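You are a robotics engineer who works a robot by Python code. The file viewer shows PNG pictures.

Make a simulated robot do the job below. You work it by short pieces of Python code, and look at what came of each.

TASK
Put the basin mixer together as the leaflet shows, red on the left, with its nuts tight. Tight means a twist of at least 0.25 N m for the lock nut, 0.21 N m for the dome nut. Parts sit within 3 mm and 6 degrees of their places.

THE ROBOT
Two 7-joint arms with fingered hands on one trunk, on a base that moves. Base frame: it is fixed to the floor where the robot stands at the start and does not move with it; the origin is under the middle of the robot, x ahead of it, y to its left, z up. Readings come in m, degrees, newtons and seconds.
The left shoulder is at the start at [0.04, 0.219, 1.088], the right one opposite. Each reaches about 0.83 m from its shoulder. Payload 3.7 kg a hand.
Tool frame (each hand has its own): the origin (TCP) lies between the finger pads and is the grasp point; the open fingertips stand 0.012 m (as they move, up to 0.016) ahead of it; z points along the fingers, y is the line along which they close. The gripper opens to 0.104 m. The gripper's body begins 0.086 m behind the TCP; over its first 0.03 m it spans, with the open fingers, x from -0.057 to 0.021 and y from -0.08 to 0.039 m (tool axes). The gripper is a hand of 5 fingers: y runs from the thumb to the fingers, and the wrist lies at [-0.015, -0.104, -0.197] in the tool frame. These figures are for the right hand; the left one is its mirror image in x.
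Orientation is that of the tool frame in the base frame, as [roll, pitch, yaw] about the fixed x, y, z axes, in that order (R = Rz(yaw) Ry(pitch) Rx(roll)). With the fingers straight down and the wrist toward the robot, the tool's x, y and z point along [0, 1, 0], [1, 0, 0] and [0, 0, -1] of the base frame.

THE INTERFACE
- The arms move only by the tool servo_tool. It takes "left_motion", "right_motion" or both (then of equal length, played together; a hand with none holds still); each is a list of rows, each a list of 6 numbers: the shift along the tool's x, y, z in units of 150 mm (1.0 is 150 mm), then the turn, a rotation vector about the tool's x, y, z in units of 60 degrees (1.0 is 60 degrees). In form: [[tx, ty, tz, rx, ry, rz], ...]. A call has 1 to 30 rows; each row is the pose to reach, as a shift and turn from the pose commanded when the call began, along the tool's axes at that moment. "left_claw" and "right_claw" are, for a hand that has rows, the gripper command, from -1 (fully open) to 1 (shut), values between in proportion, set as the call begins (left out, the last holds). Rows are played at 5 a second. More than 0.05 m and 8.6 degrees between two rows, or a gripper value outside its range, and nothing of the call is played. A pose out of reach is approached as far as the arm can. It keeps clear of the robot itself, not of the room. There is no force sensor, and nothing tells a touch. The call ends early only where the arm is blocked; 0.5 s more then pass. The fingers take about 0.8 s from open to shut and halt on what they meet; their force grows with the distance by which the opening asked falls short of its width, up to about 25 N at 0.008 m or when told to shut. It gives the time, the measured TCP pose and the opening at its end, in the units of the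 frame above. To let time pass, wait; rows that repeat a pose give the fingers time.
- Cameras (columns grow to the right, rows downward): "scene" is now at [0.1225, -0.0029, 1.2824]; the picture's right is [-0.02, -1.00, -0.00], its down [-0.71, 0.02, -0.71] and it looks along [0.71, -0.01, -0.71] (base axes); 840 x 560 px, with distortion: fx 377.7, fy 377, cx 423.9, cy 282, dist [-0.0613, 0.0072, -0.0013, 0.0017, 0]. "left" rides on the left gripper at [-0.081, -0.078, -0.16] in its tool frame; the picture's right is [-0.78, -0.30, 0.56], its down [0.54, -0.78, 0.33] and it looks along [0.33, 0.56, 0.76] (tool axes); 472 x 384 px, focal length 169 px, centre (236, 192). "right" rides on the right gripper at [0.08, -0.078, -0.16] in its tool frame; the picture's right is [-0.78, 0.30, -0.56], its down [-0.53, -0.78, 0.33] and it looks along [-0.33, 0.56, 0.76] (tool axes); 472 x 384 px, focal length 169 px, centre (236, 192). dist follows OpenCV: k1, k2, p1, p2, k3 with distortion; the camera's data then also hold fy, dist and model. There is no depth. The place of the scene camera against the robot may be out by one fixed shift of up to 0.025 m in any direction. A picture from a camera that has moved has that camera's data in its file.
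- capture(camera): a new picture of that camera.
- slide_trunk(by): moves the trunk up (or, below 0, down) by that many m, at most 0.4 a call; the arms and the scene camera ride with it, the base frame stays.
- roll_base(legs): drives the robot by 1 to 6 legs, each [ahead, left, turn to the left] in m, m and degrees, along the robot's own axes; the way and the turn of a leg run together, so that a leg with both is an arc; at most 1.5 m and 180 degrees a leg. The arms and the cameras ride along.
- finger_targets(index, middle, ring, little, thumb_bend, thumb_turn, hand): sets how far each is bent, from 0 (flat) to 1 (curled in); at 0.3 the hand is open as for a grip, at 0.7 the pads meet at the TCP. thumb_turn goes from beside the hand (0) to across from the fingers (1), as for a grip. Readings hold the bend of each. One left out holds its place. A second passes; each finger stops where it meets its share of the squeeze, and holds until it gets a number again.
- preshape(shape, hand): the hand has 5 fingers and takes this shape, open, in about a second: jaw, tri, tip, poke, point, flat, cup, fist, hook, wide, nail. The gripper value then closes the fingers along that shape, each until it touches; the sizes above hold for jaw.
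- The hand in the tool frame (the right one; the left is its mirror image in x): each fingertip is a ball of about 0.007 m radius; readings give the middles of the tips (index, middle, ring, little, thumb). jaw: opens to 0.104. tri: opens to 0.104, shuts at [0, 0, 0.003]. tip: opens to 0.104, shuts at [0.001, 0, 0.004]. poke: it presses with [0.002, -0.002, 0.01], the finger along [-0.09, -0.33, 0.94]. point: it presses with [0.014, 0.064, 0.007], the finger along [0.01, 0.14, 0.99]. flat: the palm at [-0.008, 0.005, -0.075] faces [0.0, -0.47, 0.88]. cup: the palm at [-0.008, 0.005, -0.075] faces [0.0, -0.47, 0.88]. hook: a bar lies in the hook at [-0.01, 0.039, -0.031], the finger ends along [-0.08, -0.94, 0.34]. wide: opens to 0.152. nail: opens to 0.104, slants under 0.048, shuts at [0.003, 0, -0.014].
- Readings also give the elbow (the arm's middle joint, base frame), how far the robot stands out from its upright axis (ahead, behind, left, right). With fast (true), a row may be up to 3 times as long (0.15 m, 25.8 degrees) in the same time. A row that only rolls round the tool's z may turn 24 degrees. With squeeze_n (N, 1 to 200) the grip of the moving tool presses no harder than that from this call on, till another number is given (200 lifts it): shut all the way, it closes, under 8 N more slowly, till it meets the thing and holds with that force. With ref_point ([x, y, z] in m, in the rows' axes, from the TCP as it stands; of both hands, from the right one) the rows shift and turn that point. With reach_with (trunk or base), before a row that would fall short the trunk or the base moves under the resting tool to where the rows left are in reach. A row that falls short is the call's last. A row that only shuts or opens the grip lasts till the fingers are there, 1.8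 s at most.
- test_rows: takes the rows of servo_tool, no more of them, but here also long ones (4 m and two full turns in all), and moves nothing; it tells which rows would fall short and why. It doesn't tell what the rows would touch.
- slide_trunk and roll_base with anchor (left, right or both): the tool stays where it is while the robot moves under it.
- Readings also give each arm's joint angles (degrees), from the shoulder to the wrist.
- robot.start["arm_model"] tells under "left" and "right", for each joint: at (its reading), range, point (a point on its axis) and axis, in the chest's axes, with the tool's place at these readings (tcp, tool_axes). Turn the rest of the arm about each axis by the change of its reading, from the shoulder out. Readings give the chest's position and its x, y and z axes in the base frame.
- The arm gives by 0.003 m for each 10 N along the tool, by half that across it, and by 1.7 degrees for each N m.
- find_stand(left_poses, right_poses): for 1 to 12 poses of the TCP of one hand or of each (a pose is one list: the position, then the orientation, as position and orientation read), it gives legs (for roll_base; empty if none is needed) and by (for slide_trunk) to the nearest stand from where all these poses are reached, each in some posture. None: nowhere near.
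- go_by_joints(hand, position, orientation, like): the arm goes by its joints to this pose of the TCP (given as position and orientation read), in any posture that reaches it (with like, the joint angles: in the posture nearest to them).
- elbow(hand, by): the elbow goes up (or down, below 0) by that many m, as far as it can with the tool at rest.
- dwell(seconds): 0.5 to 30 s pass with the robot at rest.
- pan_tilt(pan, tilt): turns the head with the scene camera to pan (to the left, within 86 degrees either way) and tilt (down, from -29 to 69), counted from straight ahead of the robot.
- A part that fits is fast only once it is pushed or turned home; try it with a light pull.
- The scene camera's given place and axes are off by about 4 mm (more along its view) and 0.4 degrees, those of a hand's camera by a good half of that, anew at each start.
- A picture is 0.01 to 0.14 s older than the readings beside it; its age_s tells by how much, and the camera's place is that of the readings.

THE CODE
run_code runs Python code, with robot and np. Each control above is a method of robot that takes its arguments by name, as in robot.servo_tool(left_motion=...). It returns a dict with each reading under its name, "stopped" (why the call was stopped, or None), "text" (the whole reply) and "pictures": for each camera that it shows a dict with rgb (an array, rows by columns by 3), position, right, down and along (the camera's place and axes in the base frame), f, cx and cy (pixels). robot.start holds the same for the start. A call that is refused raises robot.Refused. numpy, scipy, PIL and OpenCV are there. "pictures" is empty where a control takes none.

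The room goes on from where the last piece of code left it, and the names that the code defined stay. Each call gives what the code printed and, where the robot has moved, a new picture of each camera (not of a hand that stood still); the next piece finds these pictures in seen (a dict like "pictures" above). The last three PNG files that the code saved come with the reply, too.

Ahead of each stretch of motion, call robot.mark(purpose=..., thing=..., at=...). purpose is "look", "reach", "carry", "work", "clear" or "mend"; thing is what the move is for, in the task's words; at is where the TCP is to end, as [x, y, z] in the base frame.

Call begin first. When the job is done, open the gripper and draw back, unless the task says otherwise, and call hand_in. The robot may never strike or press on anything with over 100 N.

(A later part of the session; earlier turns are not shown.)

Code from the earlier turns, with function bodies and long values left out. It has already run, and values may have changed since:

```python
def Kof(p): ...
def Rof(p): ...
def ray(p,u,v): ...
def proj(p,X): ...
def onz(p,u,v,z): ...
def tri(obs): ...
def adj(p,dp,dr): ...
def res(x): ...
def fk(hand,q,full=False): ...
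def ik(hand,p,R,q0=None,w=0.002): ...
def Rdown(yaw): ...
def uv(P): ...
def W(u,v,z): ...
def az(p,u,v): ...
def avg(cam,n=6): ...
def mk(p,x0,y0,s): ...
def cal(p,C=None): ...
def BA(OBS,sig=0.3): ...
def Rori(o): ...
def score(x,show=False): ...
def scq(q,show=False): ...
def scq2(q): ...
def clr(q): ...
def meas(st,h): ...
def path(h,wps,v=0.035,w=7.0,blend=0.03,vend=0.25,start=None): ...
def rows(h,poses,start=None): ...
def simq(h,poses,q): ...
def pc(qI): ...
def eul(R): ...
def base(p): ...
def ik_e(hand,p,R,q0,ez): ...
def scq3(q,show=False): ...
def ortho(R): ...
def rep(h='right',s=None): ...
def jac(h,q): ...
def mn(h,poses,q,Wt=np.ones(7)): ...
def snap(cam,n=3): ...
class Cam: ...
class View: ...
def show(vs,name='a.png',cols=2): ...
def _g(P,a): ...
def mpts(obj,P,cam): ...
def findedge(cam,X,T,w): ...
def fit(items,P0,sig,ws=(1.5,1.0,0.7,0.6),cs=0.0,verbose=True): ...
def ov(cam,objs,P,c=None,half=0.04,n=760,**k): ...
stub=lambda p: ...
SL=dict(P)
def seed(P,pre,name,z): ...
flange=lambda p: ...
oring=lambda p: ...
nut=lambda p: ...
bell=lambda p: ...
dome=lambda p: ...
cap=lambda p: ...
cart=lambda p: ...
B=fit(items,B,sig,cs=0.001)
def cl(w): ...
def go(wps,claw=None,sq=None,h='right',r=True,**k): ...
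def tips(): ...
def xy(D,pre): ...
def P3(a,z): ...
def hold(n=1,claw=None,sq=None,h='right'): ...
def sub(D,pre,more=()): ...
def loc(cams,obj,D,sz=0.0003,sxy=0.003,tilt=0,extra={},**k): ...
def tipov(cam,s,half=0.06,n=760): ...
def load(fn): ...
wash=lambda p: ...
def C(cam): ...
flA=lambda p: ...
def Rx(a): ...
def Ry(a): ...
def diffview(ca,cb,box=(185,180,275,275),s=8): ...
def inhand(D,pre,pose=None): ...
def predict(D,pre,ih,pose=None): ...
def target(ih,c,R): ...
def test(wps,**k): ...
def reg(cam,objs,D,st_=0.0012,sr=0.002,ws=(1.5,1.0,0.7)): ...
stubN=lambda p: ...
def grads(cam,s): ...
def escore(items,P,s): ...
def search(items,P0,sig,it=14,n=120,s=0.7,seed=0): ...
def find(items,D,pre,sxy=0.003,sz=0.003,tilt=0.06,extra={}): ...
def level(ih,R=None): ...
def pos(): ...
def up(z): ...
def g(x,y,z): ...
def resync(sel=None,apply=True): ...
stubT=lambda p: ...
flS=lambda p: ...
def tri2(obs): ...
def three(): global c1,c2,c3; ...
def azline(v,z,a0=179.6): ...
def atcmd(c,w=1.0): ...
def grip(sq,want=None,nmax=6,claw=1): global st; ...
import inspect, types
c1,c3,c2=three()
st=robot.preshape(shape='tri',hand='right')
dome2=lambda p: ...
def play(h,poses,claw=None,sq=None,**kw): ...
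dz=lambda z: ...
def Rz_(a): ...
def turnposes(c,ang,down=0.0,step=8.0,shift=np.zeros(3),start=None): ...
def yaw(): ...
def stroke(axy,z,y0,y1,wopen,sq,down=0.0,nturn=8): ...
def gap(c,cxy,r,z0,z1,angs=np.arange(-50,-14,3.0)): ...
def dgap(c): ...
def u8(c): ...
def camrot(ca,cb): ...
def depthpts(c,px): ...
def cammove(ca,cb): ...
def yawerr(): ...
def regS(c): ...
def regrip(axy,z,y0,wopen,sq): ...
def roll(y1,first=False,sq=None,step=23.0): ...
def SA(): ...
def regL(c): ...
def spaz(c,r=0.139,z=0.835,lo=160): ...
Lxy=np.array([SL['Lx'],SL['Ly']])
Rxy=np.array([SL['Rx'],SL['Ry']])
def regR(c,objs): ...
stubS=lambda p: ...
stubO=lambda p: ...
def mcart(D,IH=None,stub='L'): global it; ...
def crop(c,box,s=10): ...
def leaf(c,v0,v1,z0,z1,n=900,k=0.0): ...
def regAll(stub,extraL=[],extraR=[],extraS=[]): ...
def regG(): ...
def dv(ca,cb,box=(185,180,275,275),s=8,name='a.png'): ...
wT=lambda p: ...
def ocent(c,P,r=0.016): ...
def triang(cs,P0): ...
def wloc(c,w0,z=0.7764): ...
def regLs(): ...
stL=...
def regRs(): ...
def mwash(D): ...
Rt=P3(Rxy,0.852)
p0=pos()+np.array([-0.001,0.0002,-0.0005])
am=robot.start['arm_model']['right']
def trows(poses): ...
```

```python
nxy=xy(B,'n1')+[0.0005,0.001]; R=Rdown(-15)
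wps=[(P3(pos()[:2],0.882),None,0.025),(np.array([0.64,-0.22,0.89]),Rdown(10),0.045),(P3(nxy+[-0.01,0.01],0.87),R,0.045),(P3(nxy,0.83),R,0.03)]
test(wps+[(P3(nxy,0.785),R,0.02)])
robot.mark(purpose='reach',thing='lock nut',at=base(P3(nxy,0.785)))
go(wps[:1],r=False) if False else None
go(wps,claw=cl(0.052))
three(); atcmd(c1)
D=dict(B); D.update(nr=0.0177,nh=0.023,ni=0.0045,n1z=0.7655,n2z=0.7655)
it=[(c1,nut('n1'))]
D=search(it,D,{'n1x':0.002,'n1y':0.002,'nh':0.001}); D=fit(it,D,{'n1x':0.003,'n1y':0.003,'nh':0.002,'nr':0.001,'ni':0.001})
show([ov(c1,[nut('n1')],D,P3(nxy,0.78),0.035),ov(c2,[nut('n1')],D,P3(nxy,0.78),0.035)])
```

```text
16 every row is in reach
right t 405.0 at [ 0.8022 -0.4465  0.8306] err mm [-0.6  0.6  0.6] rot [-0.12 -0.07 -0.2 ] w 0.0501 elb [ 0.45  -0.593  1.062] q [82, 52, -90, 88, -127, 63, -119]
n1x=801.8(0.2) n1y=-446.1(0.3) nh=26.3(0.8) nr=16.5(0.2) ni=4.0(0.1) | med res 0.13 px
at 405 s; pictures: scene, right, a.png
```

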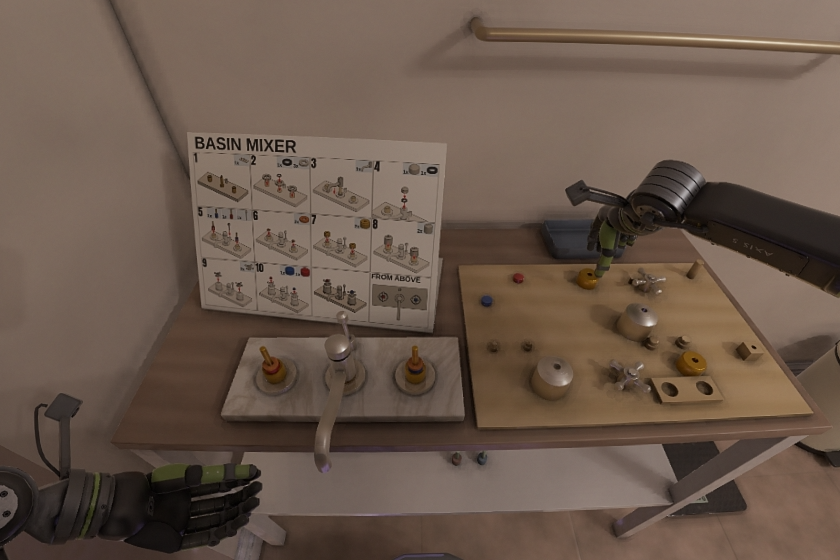

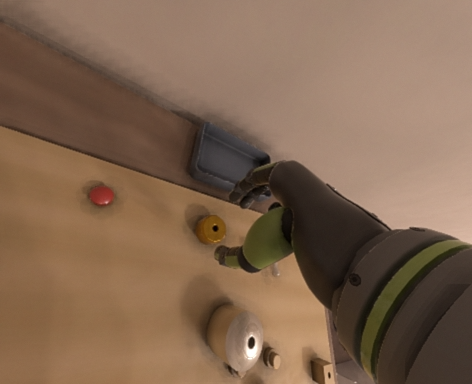

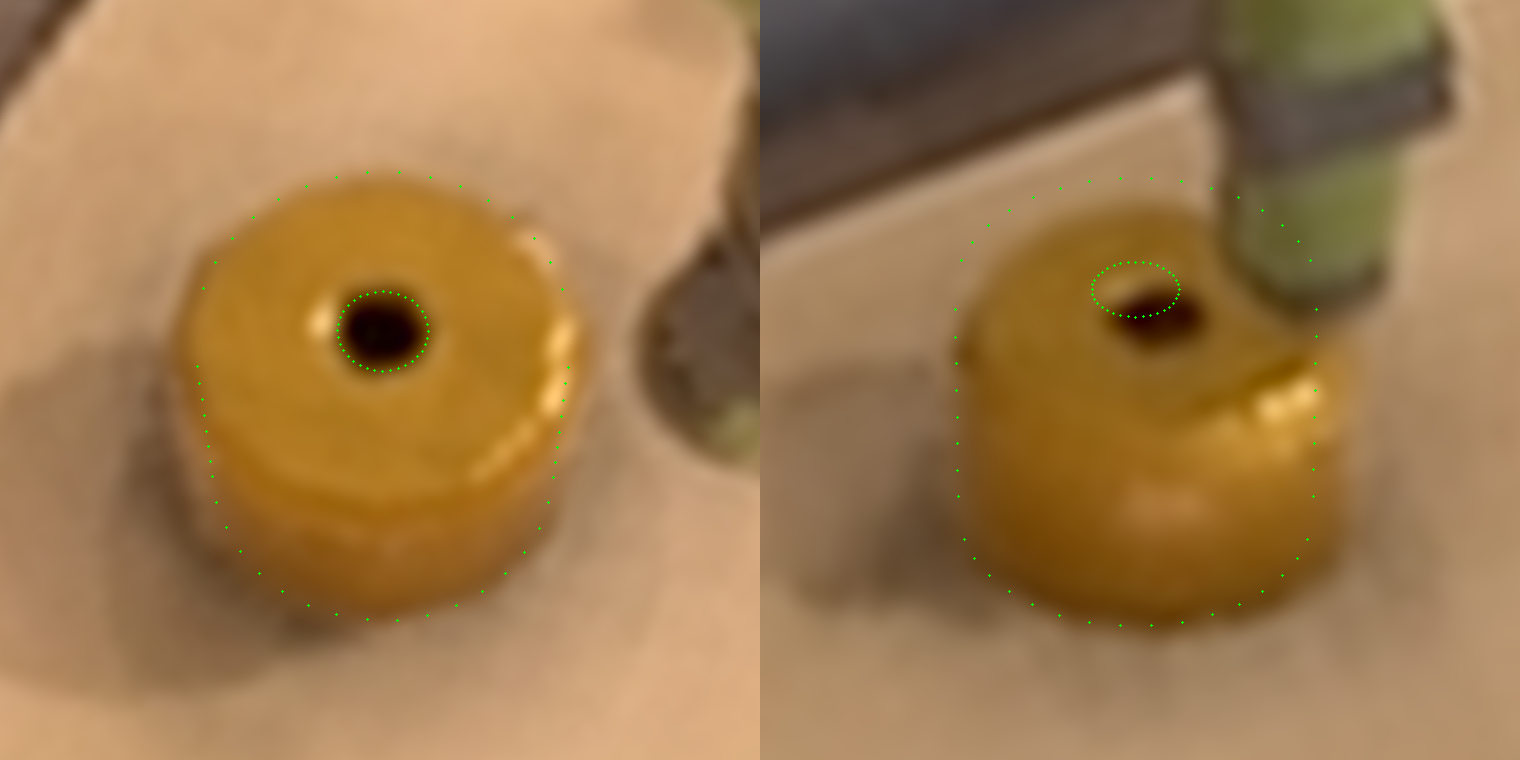

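```python
nxy=np.array([0.8025,-0.4473]); t=P3(nxy,0.784)+0.0005*R[:,1]
go([(t+dz(0.02),R,0.02),(t,R,0.01)])
grip(12,want=0.04); w=st['right_grip_width']; assert 0.02<w<0.036,w
b1_=C('right')
R=Rdown(35); t=P3(Lxy+[0.0008,-0.0003],0.8775)+0.001*R[:,1]
wps=[(pos()+dz(0.02),None,0.01),(pos()+np.array([-0.01,0.01,0.08]),None,0.03),(np.array([0.66,-0.22,0.905]),Rdown(15),0.045),(np.array([0.605,0.03,0.905]),R,0.045),(t+dz(0.018),R,0.025),(t,R,0.012)]
robot.mark(purpose='carry',thing='lock nut',at=base(P3(Lxy,0.824)))
go(wps)
regLs(); dv(b1_,c1,name='b.png')
D=dict(SL); D.update(cx=0.6006,cy=0.0799,cz=0.7893,cr=0.0102,ch=0.0255,sr=0.0039,sh=0.0645,cb=0,ca=0)
D.update(nx=0.6006,ny=0.080,nz=0.859,nr=0.0177,nt=0.0163,nh=0.0235,ni=0.0043,na=0,nb=0)
nR=('n',[('c','ni','nh','all'),('c','nt','nh','far'),('c','nr',0,(-70,30))])
nL=('n',[('c','nr',0,(-45,60))])
Lt=P3(Lxy,0.86)
show([ov(c1,[nR],D,Lt,0.04),ov(c3,[nL,stL],D,Lt,0.04),ov(c2,[nR],D,Lt,0.04)])
```

```text
right t 407.1 at [ 0.8025 -0.4469  0.7847] err mm [-0.5  0.5  0.7] rot [-0.12 -0.07 -0.2 ] w 0.0501 elb [ 0.453 -0.587  1.042] q [78, 51, -91, 86, -131, 59, -116]
right t 408.8 at [ 0.8025 -0.4469  0.7842] err mm [-0.5  0.5  0.2] rot [-0.12 -0.07 -0.2 ] w 0.0314 elb [ 0.453 -0.587  1.042] q [78, 51, -91, 86, -131, 59, -116]
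 w 0.031
[[ 0.009   0.0241  0.0043]
 [-0.0094  0.0211  0.0042]
 [-0.0001 -0.024   0.0033]]
right t 414.7 at [0.6011 0.0799 0.8766] err mm [-0.5 -0.7 -0.9] rot [-0.25 -0.17 -0.3 ] w 0.0304 elb [ 0.551 -0.285  1.076] q [88, -9, -90, 90, -127, 75, -111]
reg right [-1.1 -1.7 -0.1 -1.5  1.2 -1.3] med 0.30 n 192/219
reg scene [-0.9 -0.  -0.2  0.3  1.2 -0.9] med 0.33 n 140/155
reg left [-0.1 -2.3  0.1 -0.7 -0.1  2.2] med 0.28 n 197/216
at 415 s; pictures: scene, right, b.png, a.png
```

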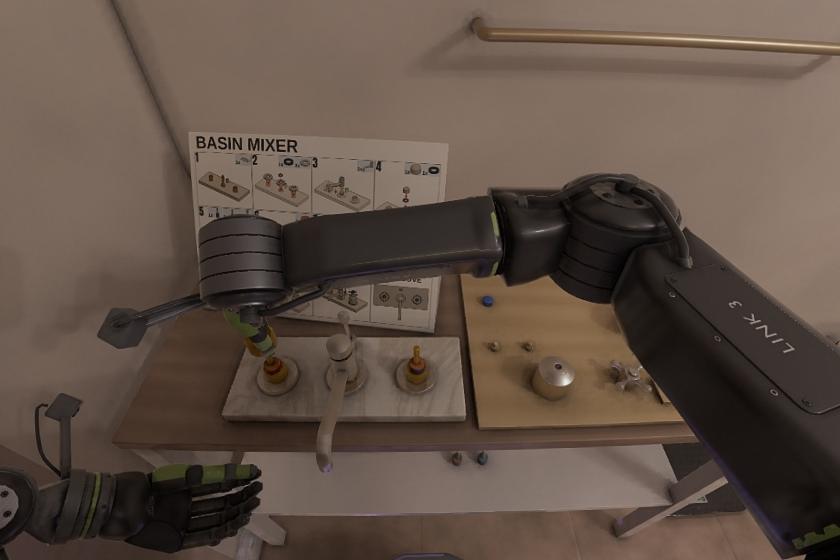

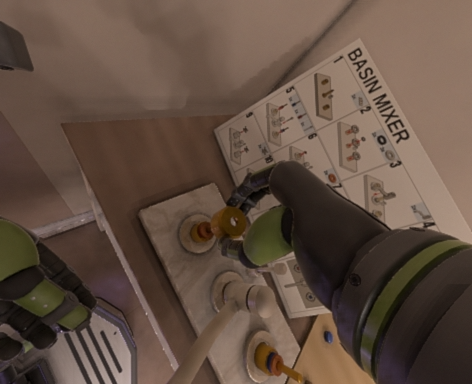

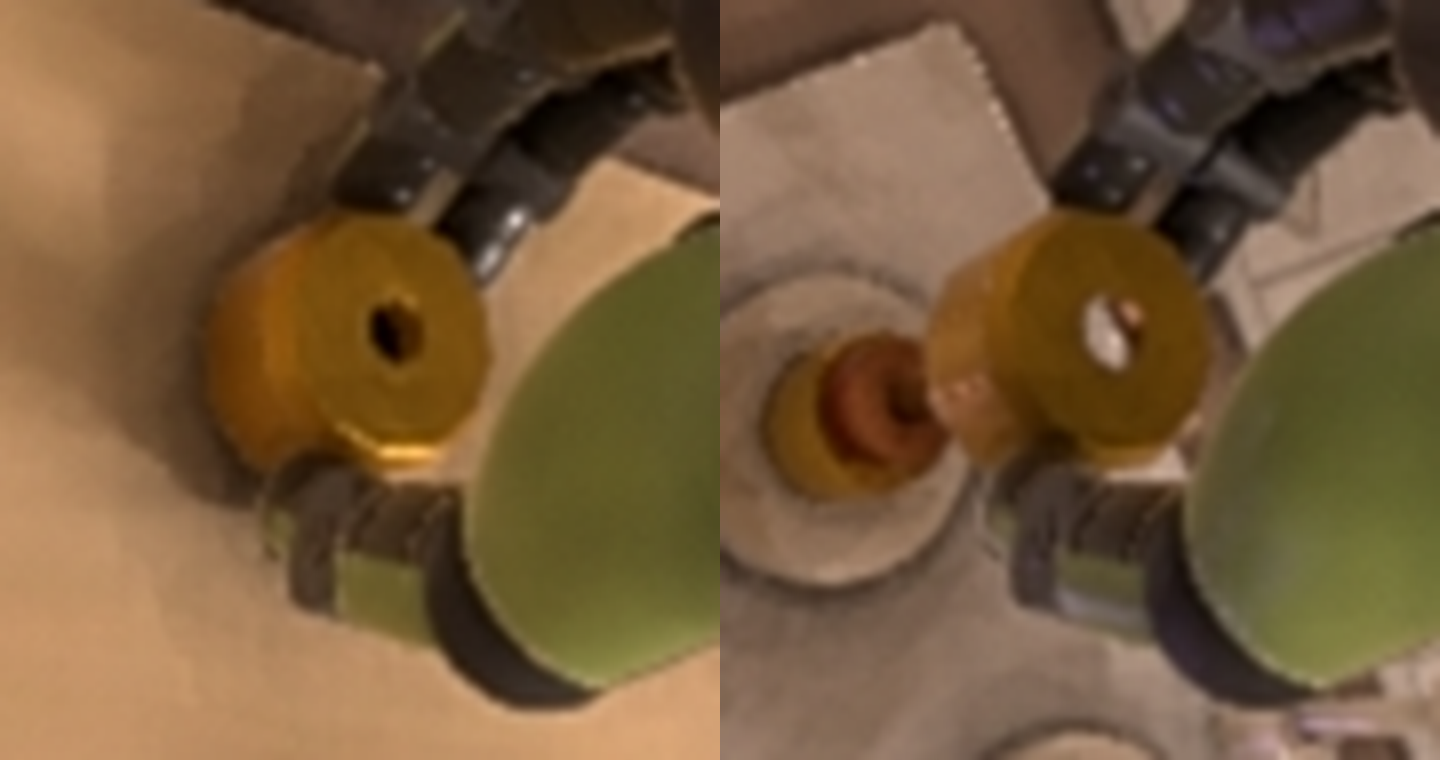

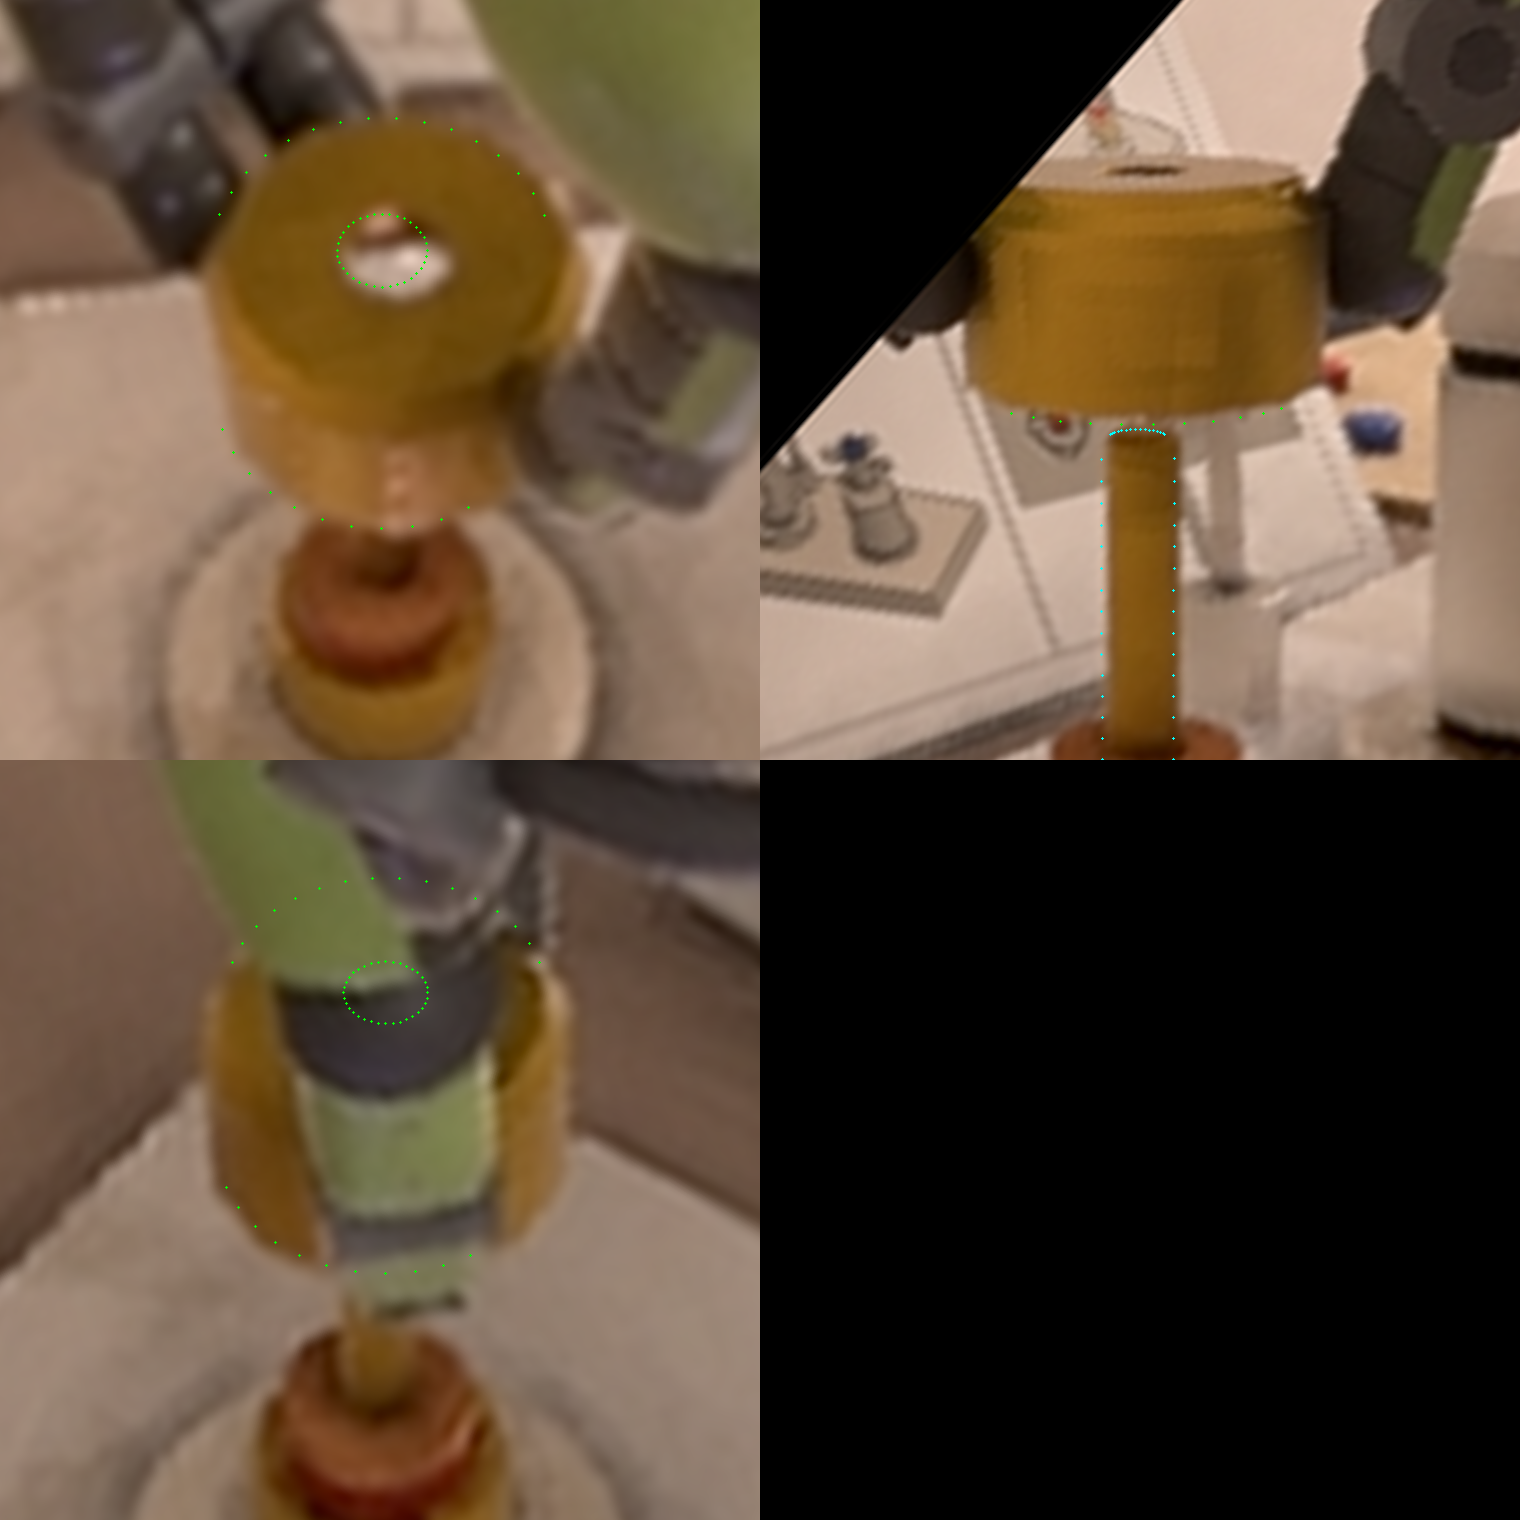

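```python
stR2=('c',[('c',0.0103,0.0295,'near'),('c',0.0103,0.0295,(70,120)),('c',0.0103,0.0295,(-120,-70))])
stL2=('c',[('s','cr',0.021,0.029),('c',0.0103,0.0295,'near'),('s','sr',0.031,0.045),('s','sr',0.045,0.06)])
stS2=('c',[('c',0.0103,0.0295,'near'),('s','sr',0.031,0.038)])
D=fit([(c1,stR2),(c3,stL2),(c2,stS2)],D,{'cx':0.0007,'cy':0.0007,'cz':0.0005,'ca':0.008,'cb':0.008},ws=(1,0.8,0.6))
top=xy(D,'c')+0.064*np.array([D['ca'],D['cb']]); print('top',top)
nR=('n',[('c','ni','nh','near'),('c','nt','nh','far'),('c','nr',0,(-70,30)),('s','nr',0.002,0.018,(-1,))])
nL=('n',[('c','nr',0,(-70,70)),('s','nr',0.001,0.006),('c','ni','nh','all'),('c','nt','nh',(-40,70))])
nS=('n',[('s','nr',0.002,0.018),('c','nr',0,(-85,-35)),('c','nr',0,(45,85))])
it=[(c1,nR),(c3,nL),(c2,nS)]
sg={'nx':0.001,'ny':0.001,'nz':0.001,'na':0.03,'nb':0.03,'nr':0.0004,'nt':0.0005,'nh':0.0007,'ni':0.0003}
D=search(it,D,sg); D=fit(it,D,sg,ws=(0.8,0.6,0.6))
show([ov(c1,[nR,stR2],D,Lt,0.04),ov(c3,[nL,stL2],D,Lt,0.04),ov(c2,[nS,stS2],D,Lt,0.04)])
```

```text
cx=599.5(0.2) cy=80.2(0.3) cz=789.1(0.2) ca=-1.0(5.6) cb=2.1(6.5) | med res 0.21 px
top [0.5995 0.0804]
nx=600.5(0.1) ny=79.6(0.1) nz=859.4(0.1) na=23.7(7.2) nb=-37.8(6.9) nr=18.5(0.1) nt=16.5(0.2) nh=22.9(0.1) ni=3.5(0.2) | med res 0.23 px
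at 415 s; pictures: a.png
```

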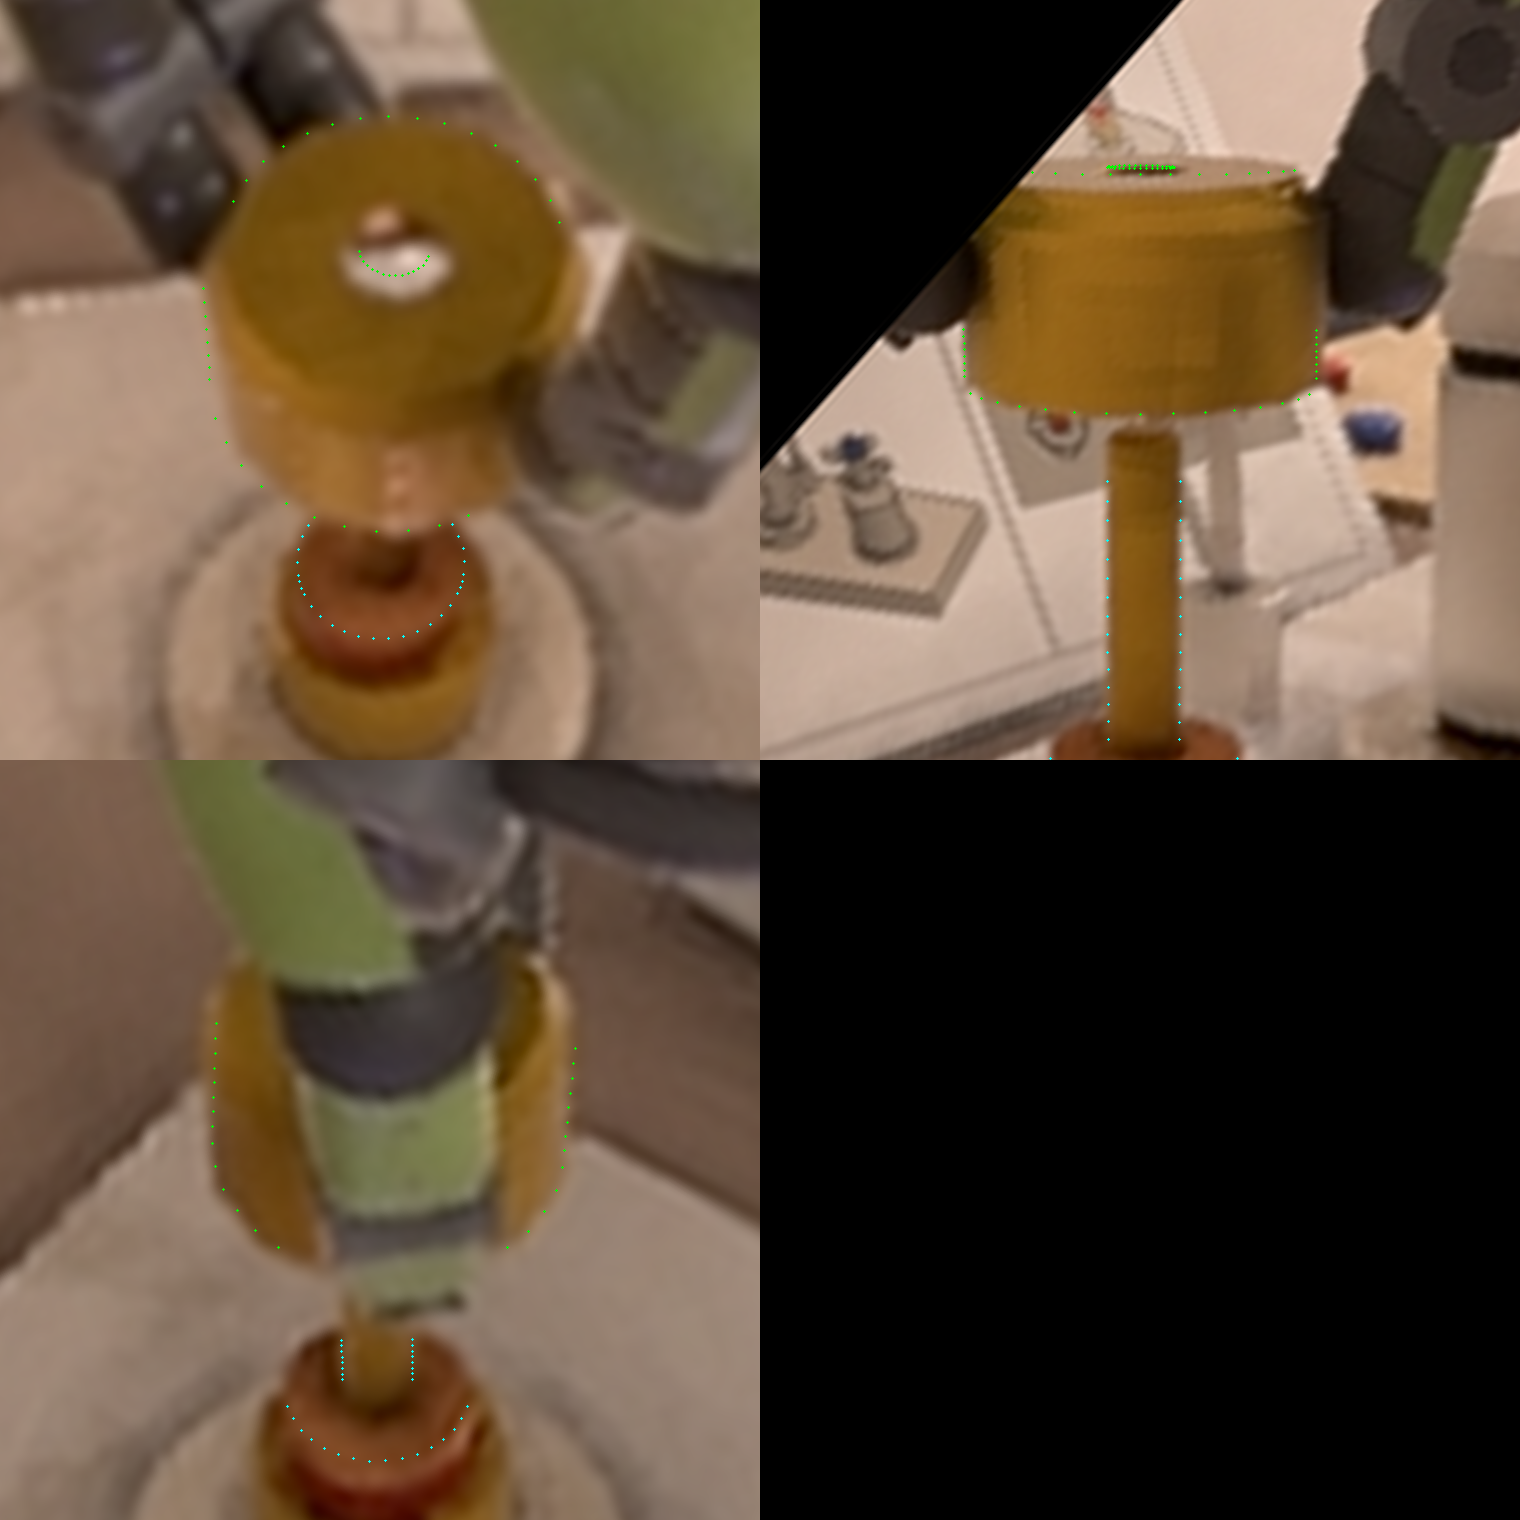

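```python
D.update(nx=0.6004,ny=0.0791,nz=0.8595,na=0,nb=0,nr=0.0184,nt=0.0164,nh=0.0223,ni=0.0046)
IH=inhand(D,'n'); print(IH)
p0=pos()+np.array([-0.0009,0.0013,0])
go([(p0+dz(-0.004),None,0.004),(p0+dz(-0.0208),None,0.005)])
regLs(); D=predict(D,'n',IH)
nL=('n',[('c','nr',0,(-70,70)),('s','nr',0.001,0.006),('c','ni','nh','all'),('c','nt','nh',(-60,60)),('c','nt','nh',(120,240))])
stL3=('c',[('s','cr',0.021,0.029),('c',0.0103,0.0295,'near'),('s','sr',0.031,0.041)])
D=fit([(c3,stL3)],D,{'cx':0.0003,'cy':0.0003,'cz':0.0005},ws=(1,0.8,0.6))
it=[(c1,nR),(c3,nL),(c2,nS)]
sg={'nx':0.001,'ny':0.001,'nz':0.001,'na':0.015,'nb':0.015}
D=search(it,D,sg); D=fit(it,D,sg,ws=(0.8,0.6,0.6))
Lt=P3(Lxy,0.845)
show([ov(c1,[nR],D,Lt,0.035),ov(c3,[nL,stL3],D,Lt,0.035),ov(c2,[nS],D,Lt,0.035)])
```

```text
(array([-0.0005, -0.0019,  0.018 ]), array([ 0.,  0., -1.]))
right t 416.3 at [0.6022 0.0827 0.8555] err mm [ 1.5  0.8 -1.2] rot [-0.25 -0.17 -0.3 ] w 0.0304 elb [ 0.549 -0.284  1.065] q [86, -9, -92, 90, -129, 73, -110]
reg right [-0.4 -1.3 -1.   0.3  0.2 -0.9] med 0.30 n 185/209
reg scene [-1.  -0.3  0.3 -0.2  1.  -0.3] med 0.40 n 134/155
reg left [-0.1 -2.2  0.2 -0.5 -0.3  2. ] med 0.21 n 166/216
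cx=599.5(0.2) cy=80.2(0.2) cz=789.5(0.2) | med res 0.21 px
nx=600.5(0.1) ny=80.8(0.1) nz=837.7(0.1) na=10.8(5.5) nb=16.2(5.5) | med res 0.22 px
at 416 s; pictures: scene, right, a.png
```

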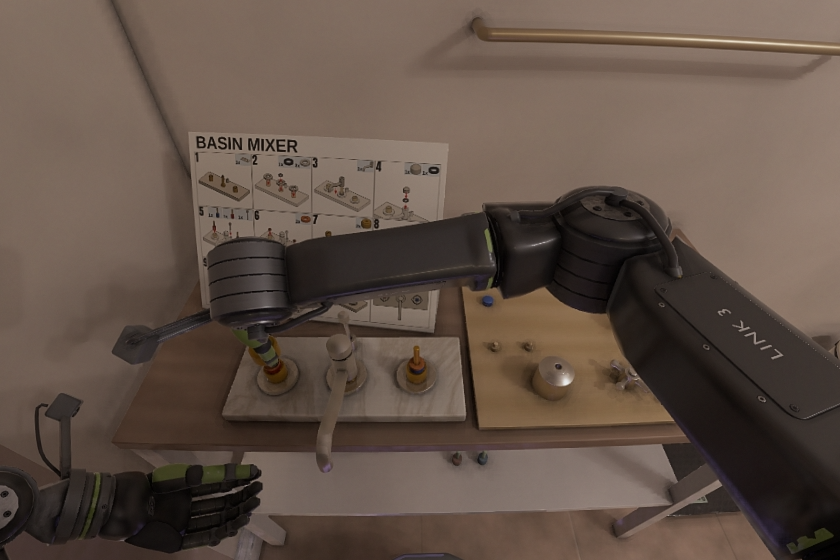

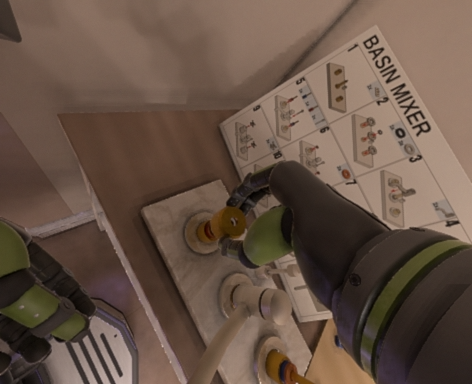

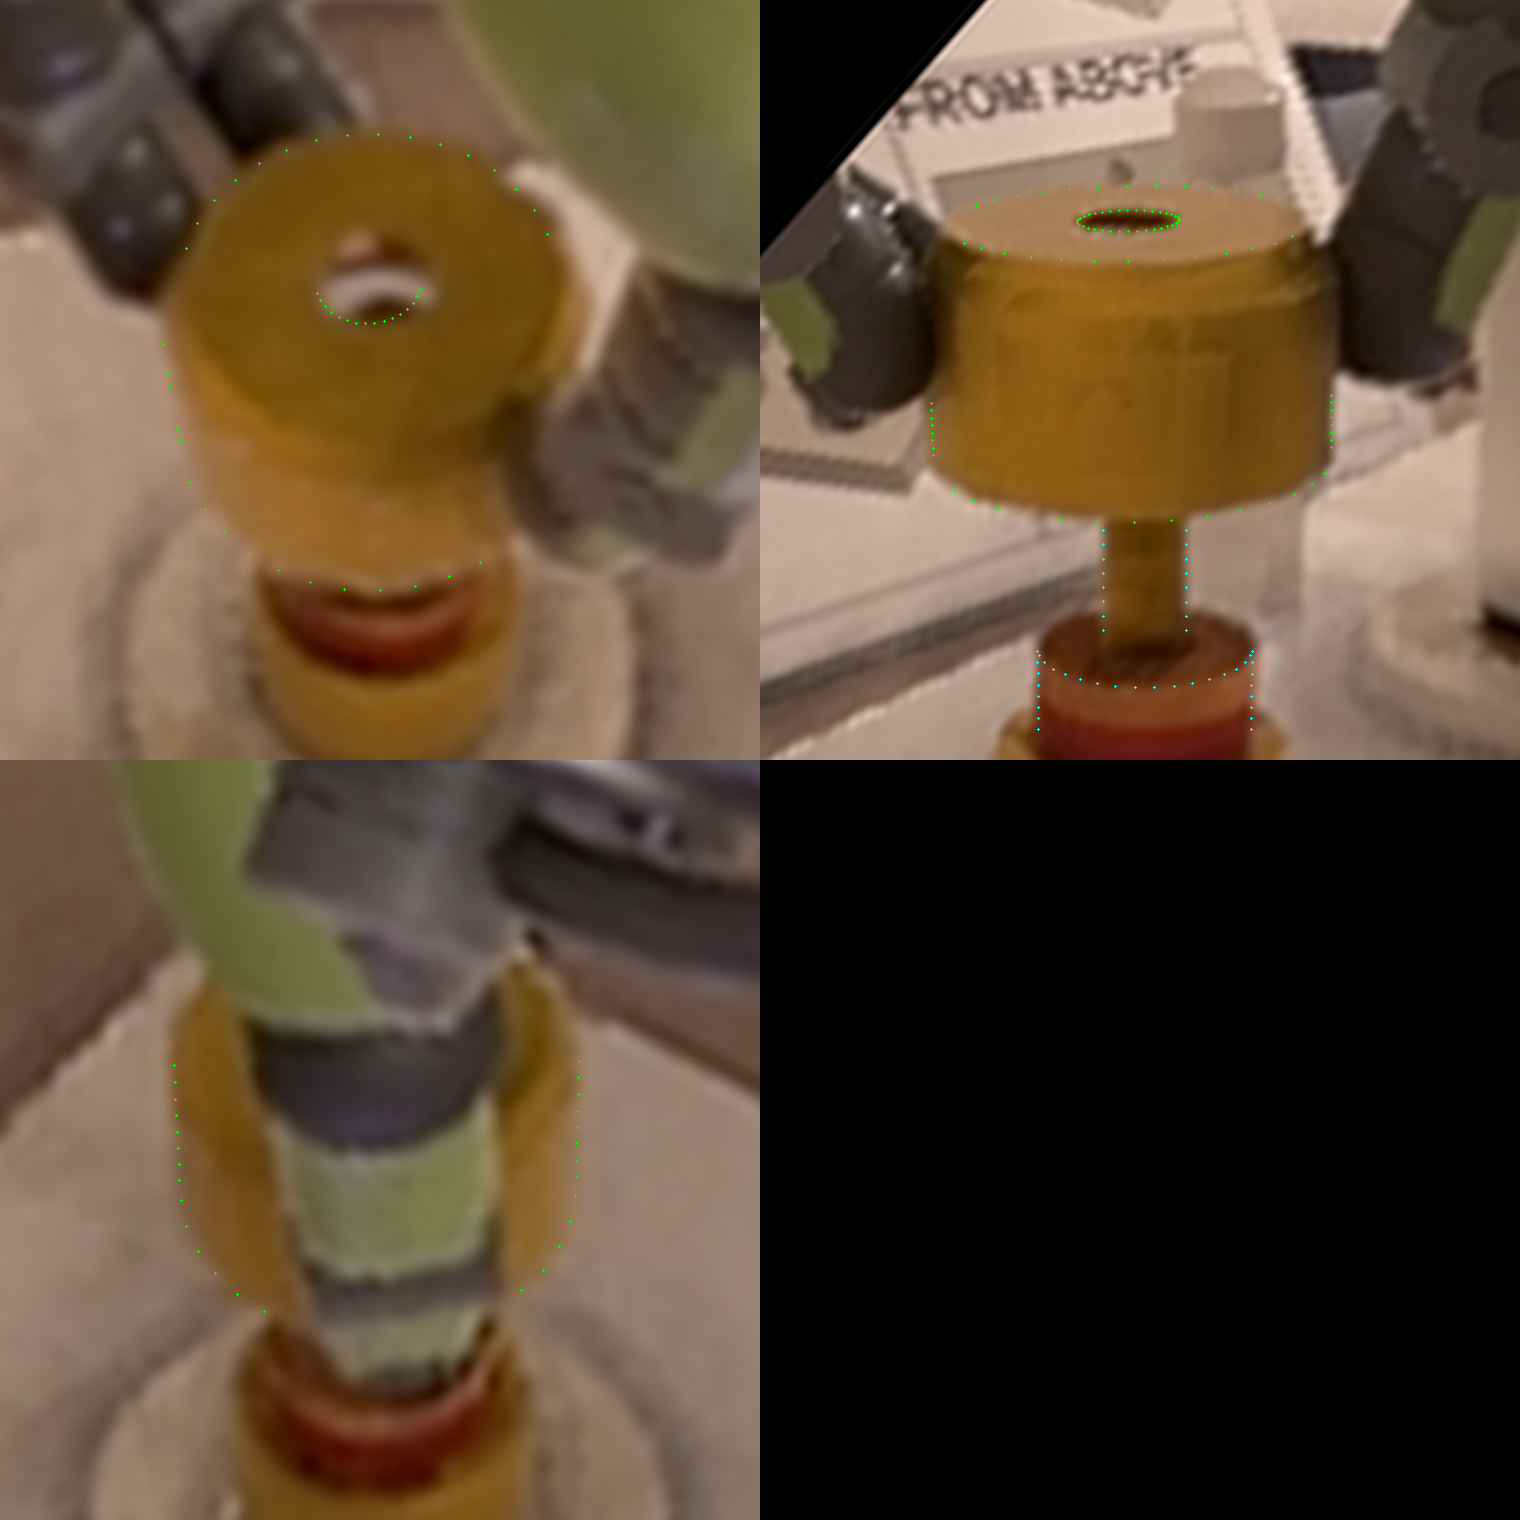

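```python
p0=pos()+np.array([-0.0012,-0.0007,0])
go([(p0,None,0.002),(p0+dz(-0.009),None,0.002)],blend=0.0005)
three()
show([View(c1,Lt,0.035),View(c3,Lt,0.035)])
```

```text
right t 417.9 at [0.6006 0.0808 0.8472] err mm [ 1.1 -0.4 -0.5] rot [-0.25 -0.17 -0.3 ] w 0.0304 elb [ 0.552 -0.285  1.06 ] q [85, -9, -94, 90, -130, 73, -109]
at 418 s; pictures: scene, right, a.png
```

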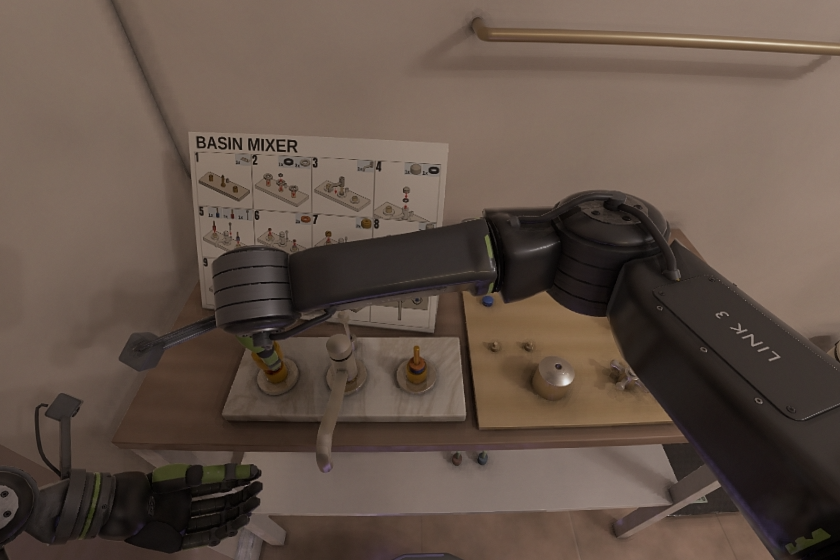

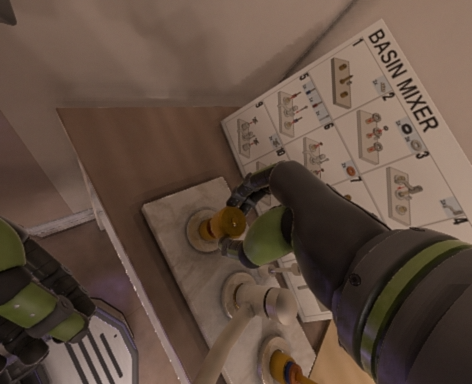

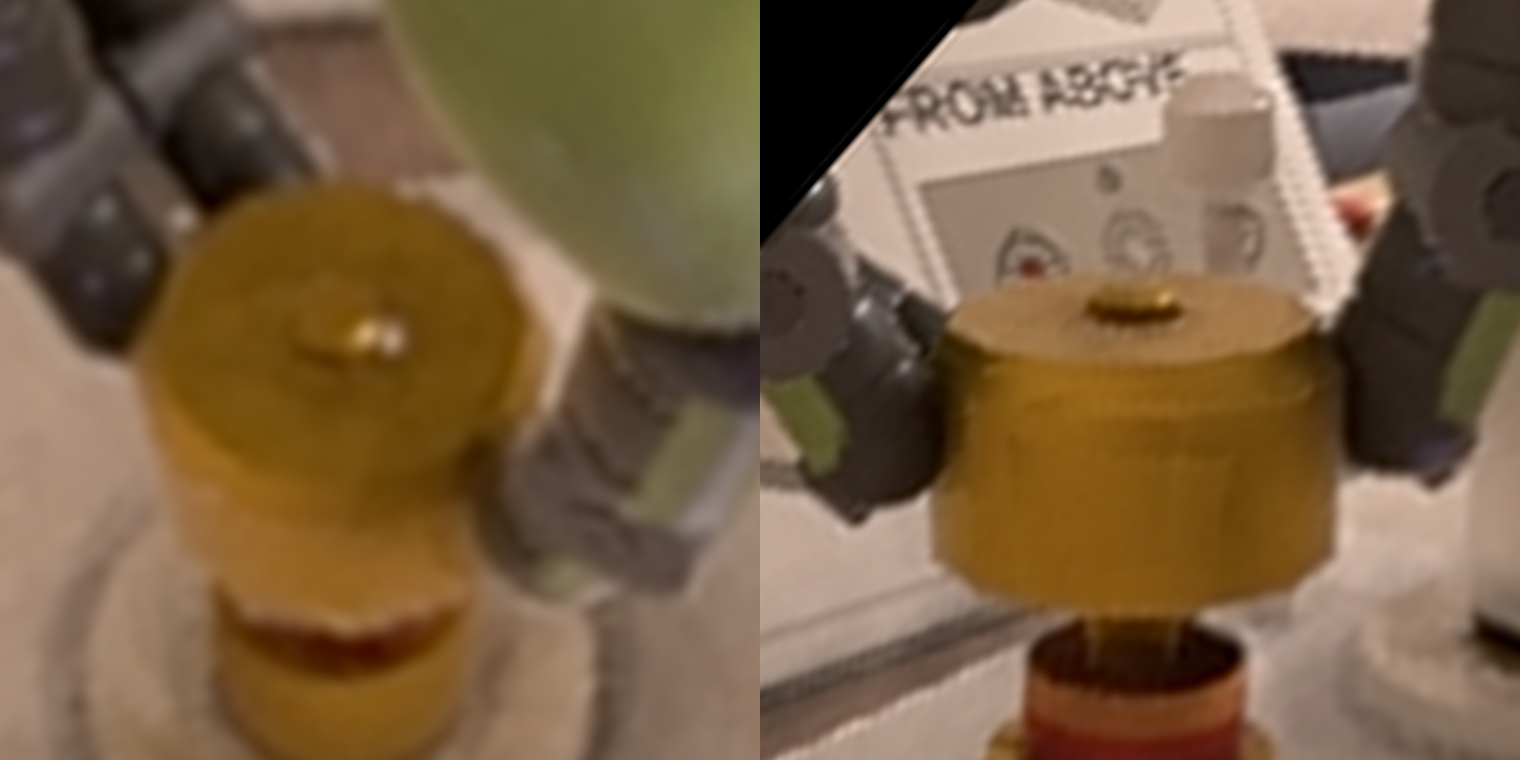

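```python
axL=pos()[:2]+np.array([0.0002,0.0])
print(axL,pos())
go([(P3(axL,pos()[2]-0.018),Rdown(76),0.004)],w=8)
regLs()
D.update(nx=Lxy[0],ny=Lxy[1],nz=0.811,na=0,nb=0)
Lt=P3(Lxy,0.822)
nL=('n',[('c','nr',0,(0,80)),('s','nr',0.001,0.018,(1,)),('c','nt','nh',(20,120))])
nS=('n',[('c','ni','nh','near'),('c','nr',0,(-70,30)),('s','nr',0.002,0.018,(-1,))])
show([ov(c1,[nR],D,Lt,0.035),ov(c3,[nL,stubO('L')],D,Lt,0.035),ov(c2,[nS],D,Lt,0.035)])
```

```text
[0.5997 0.0812] [0.5995 0.0812 0.8477]
right t 419.6 at [0.6018 0.0814 0.8301] err mm [2.1 0.2 0.4] rot [ 0.1  -0.02 -0.3 ] w 0.0304 elb [ 0.555 -0.318  1.047] q [82, -3, -93, 83, -106, 51, -165]
reg right [-0.8 -1.7 -1.  -0.6  0.2 -2.2] med 0.22 n 132/166
reg scene [-1.5 -0.7  1.  -0.2  1.1 -0.5] med 0.31 n 139/155
reg left [ 0.3 -2.   0.6  0.9  2.2  0. ] med 0.28 n 180/216
at 420 s; pictures: scene, right, a.png
```

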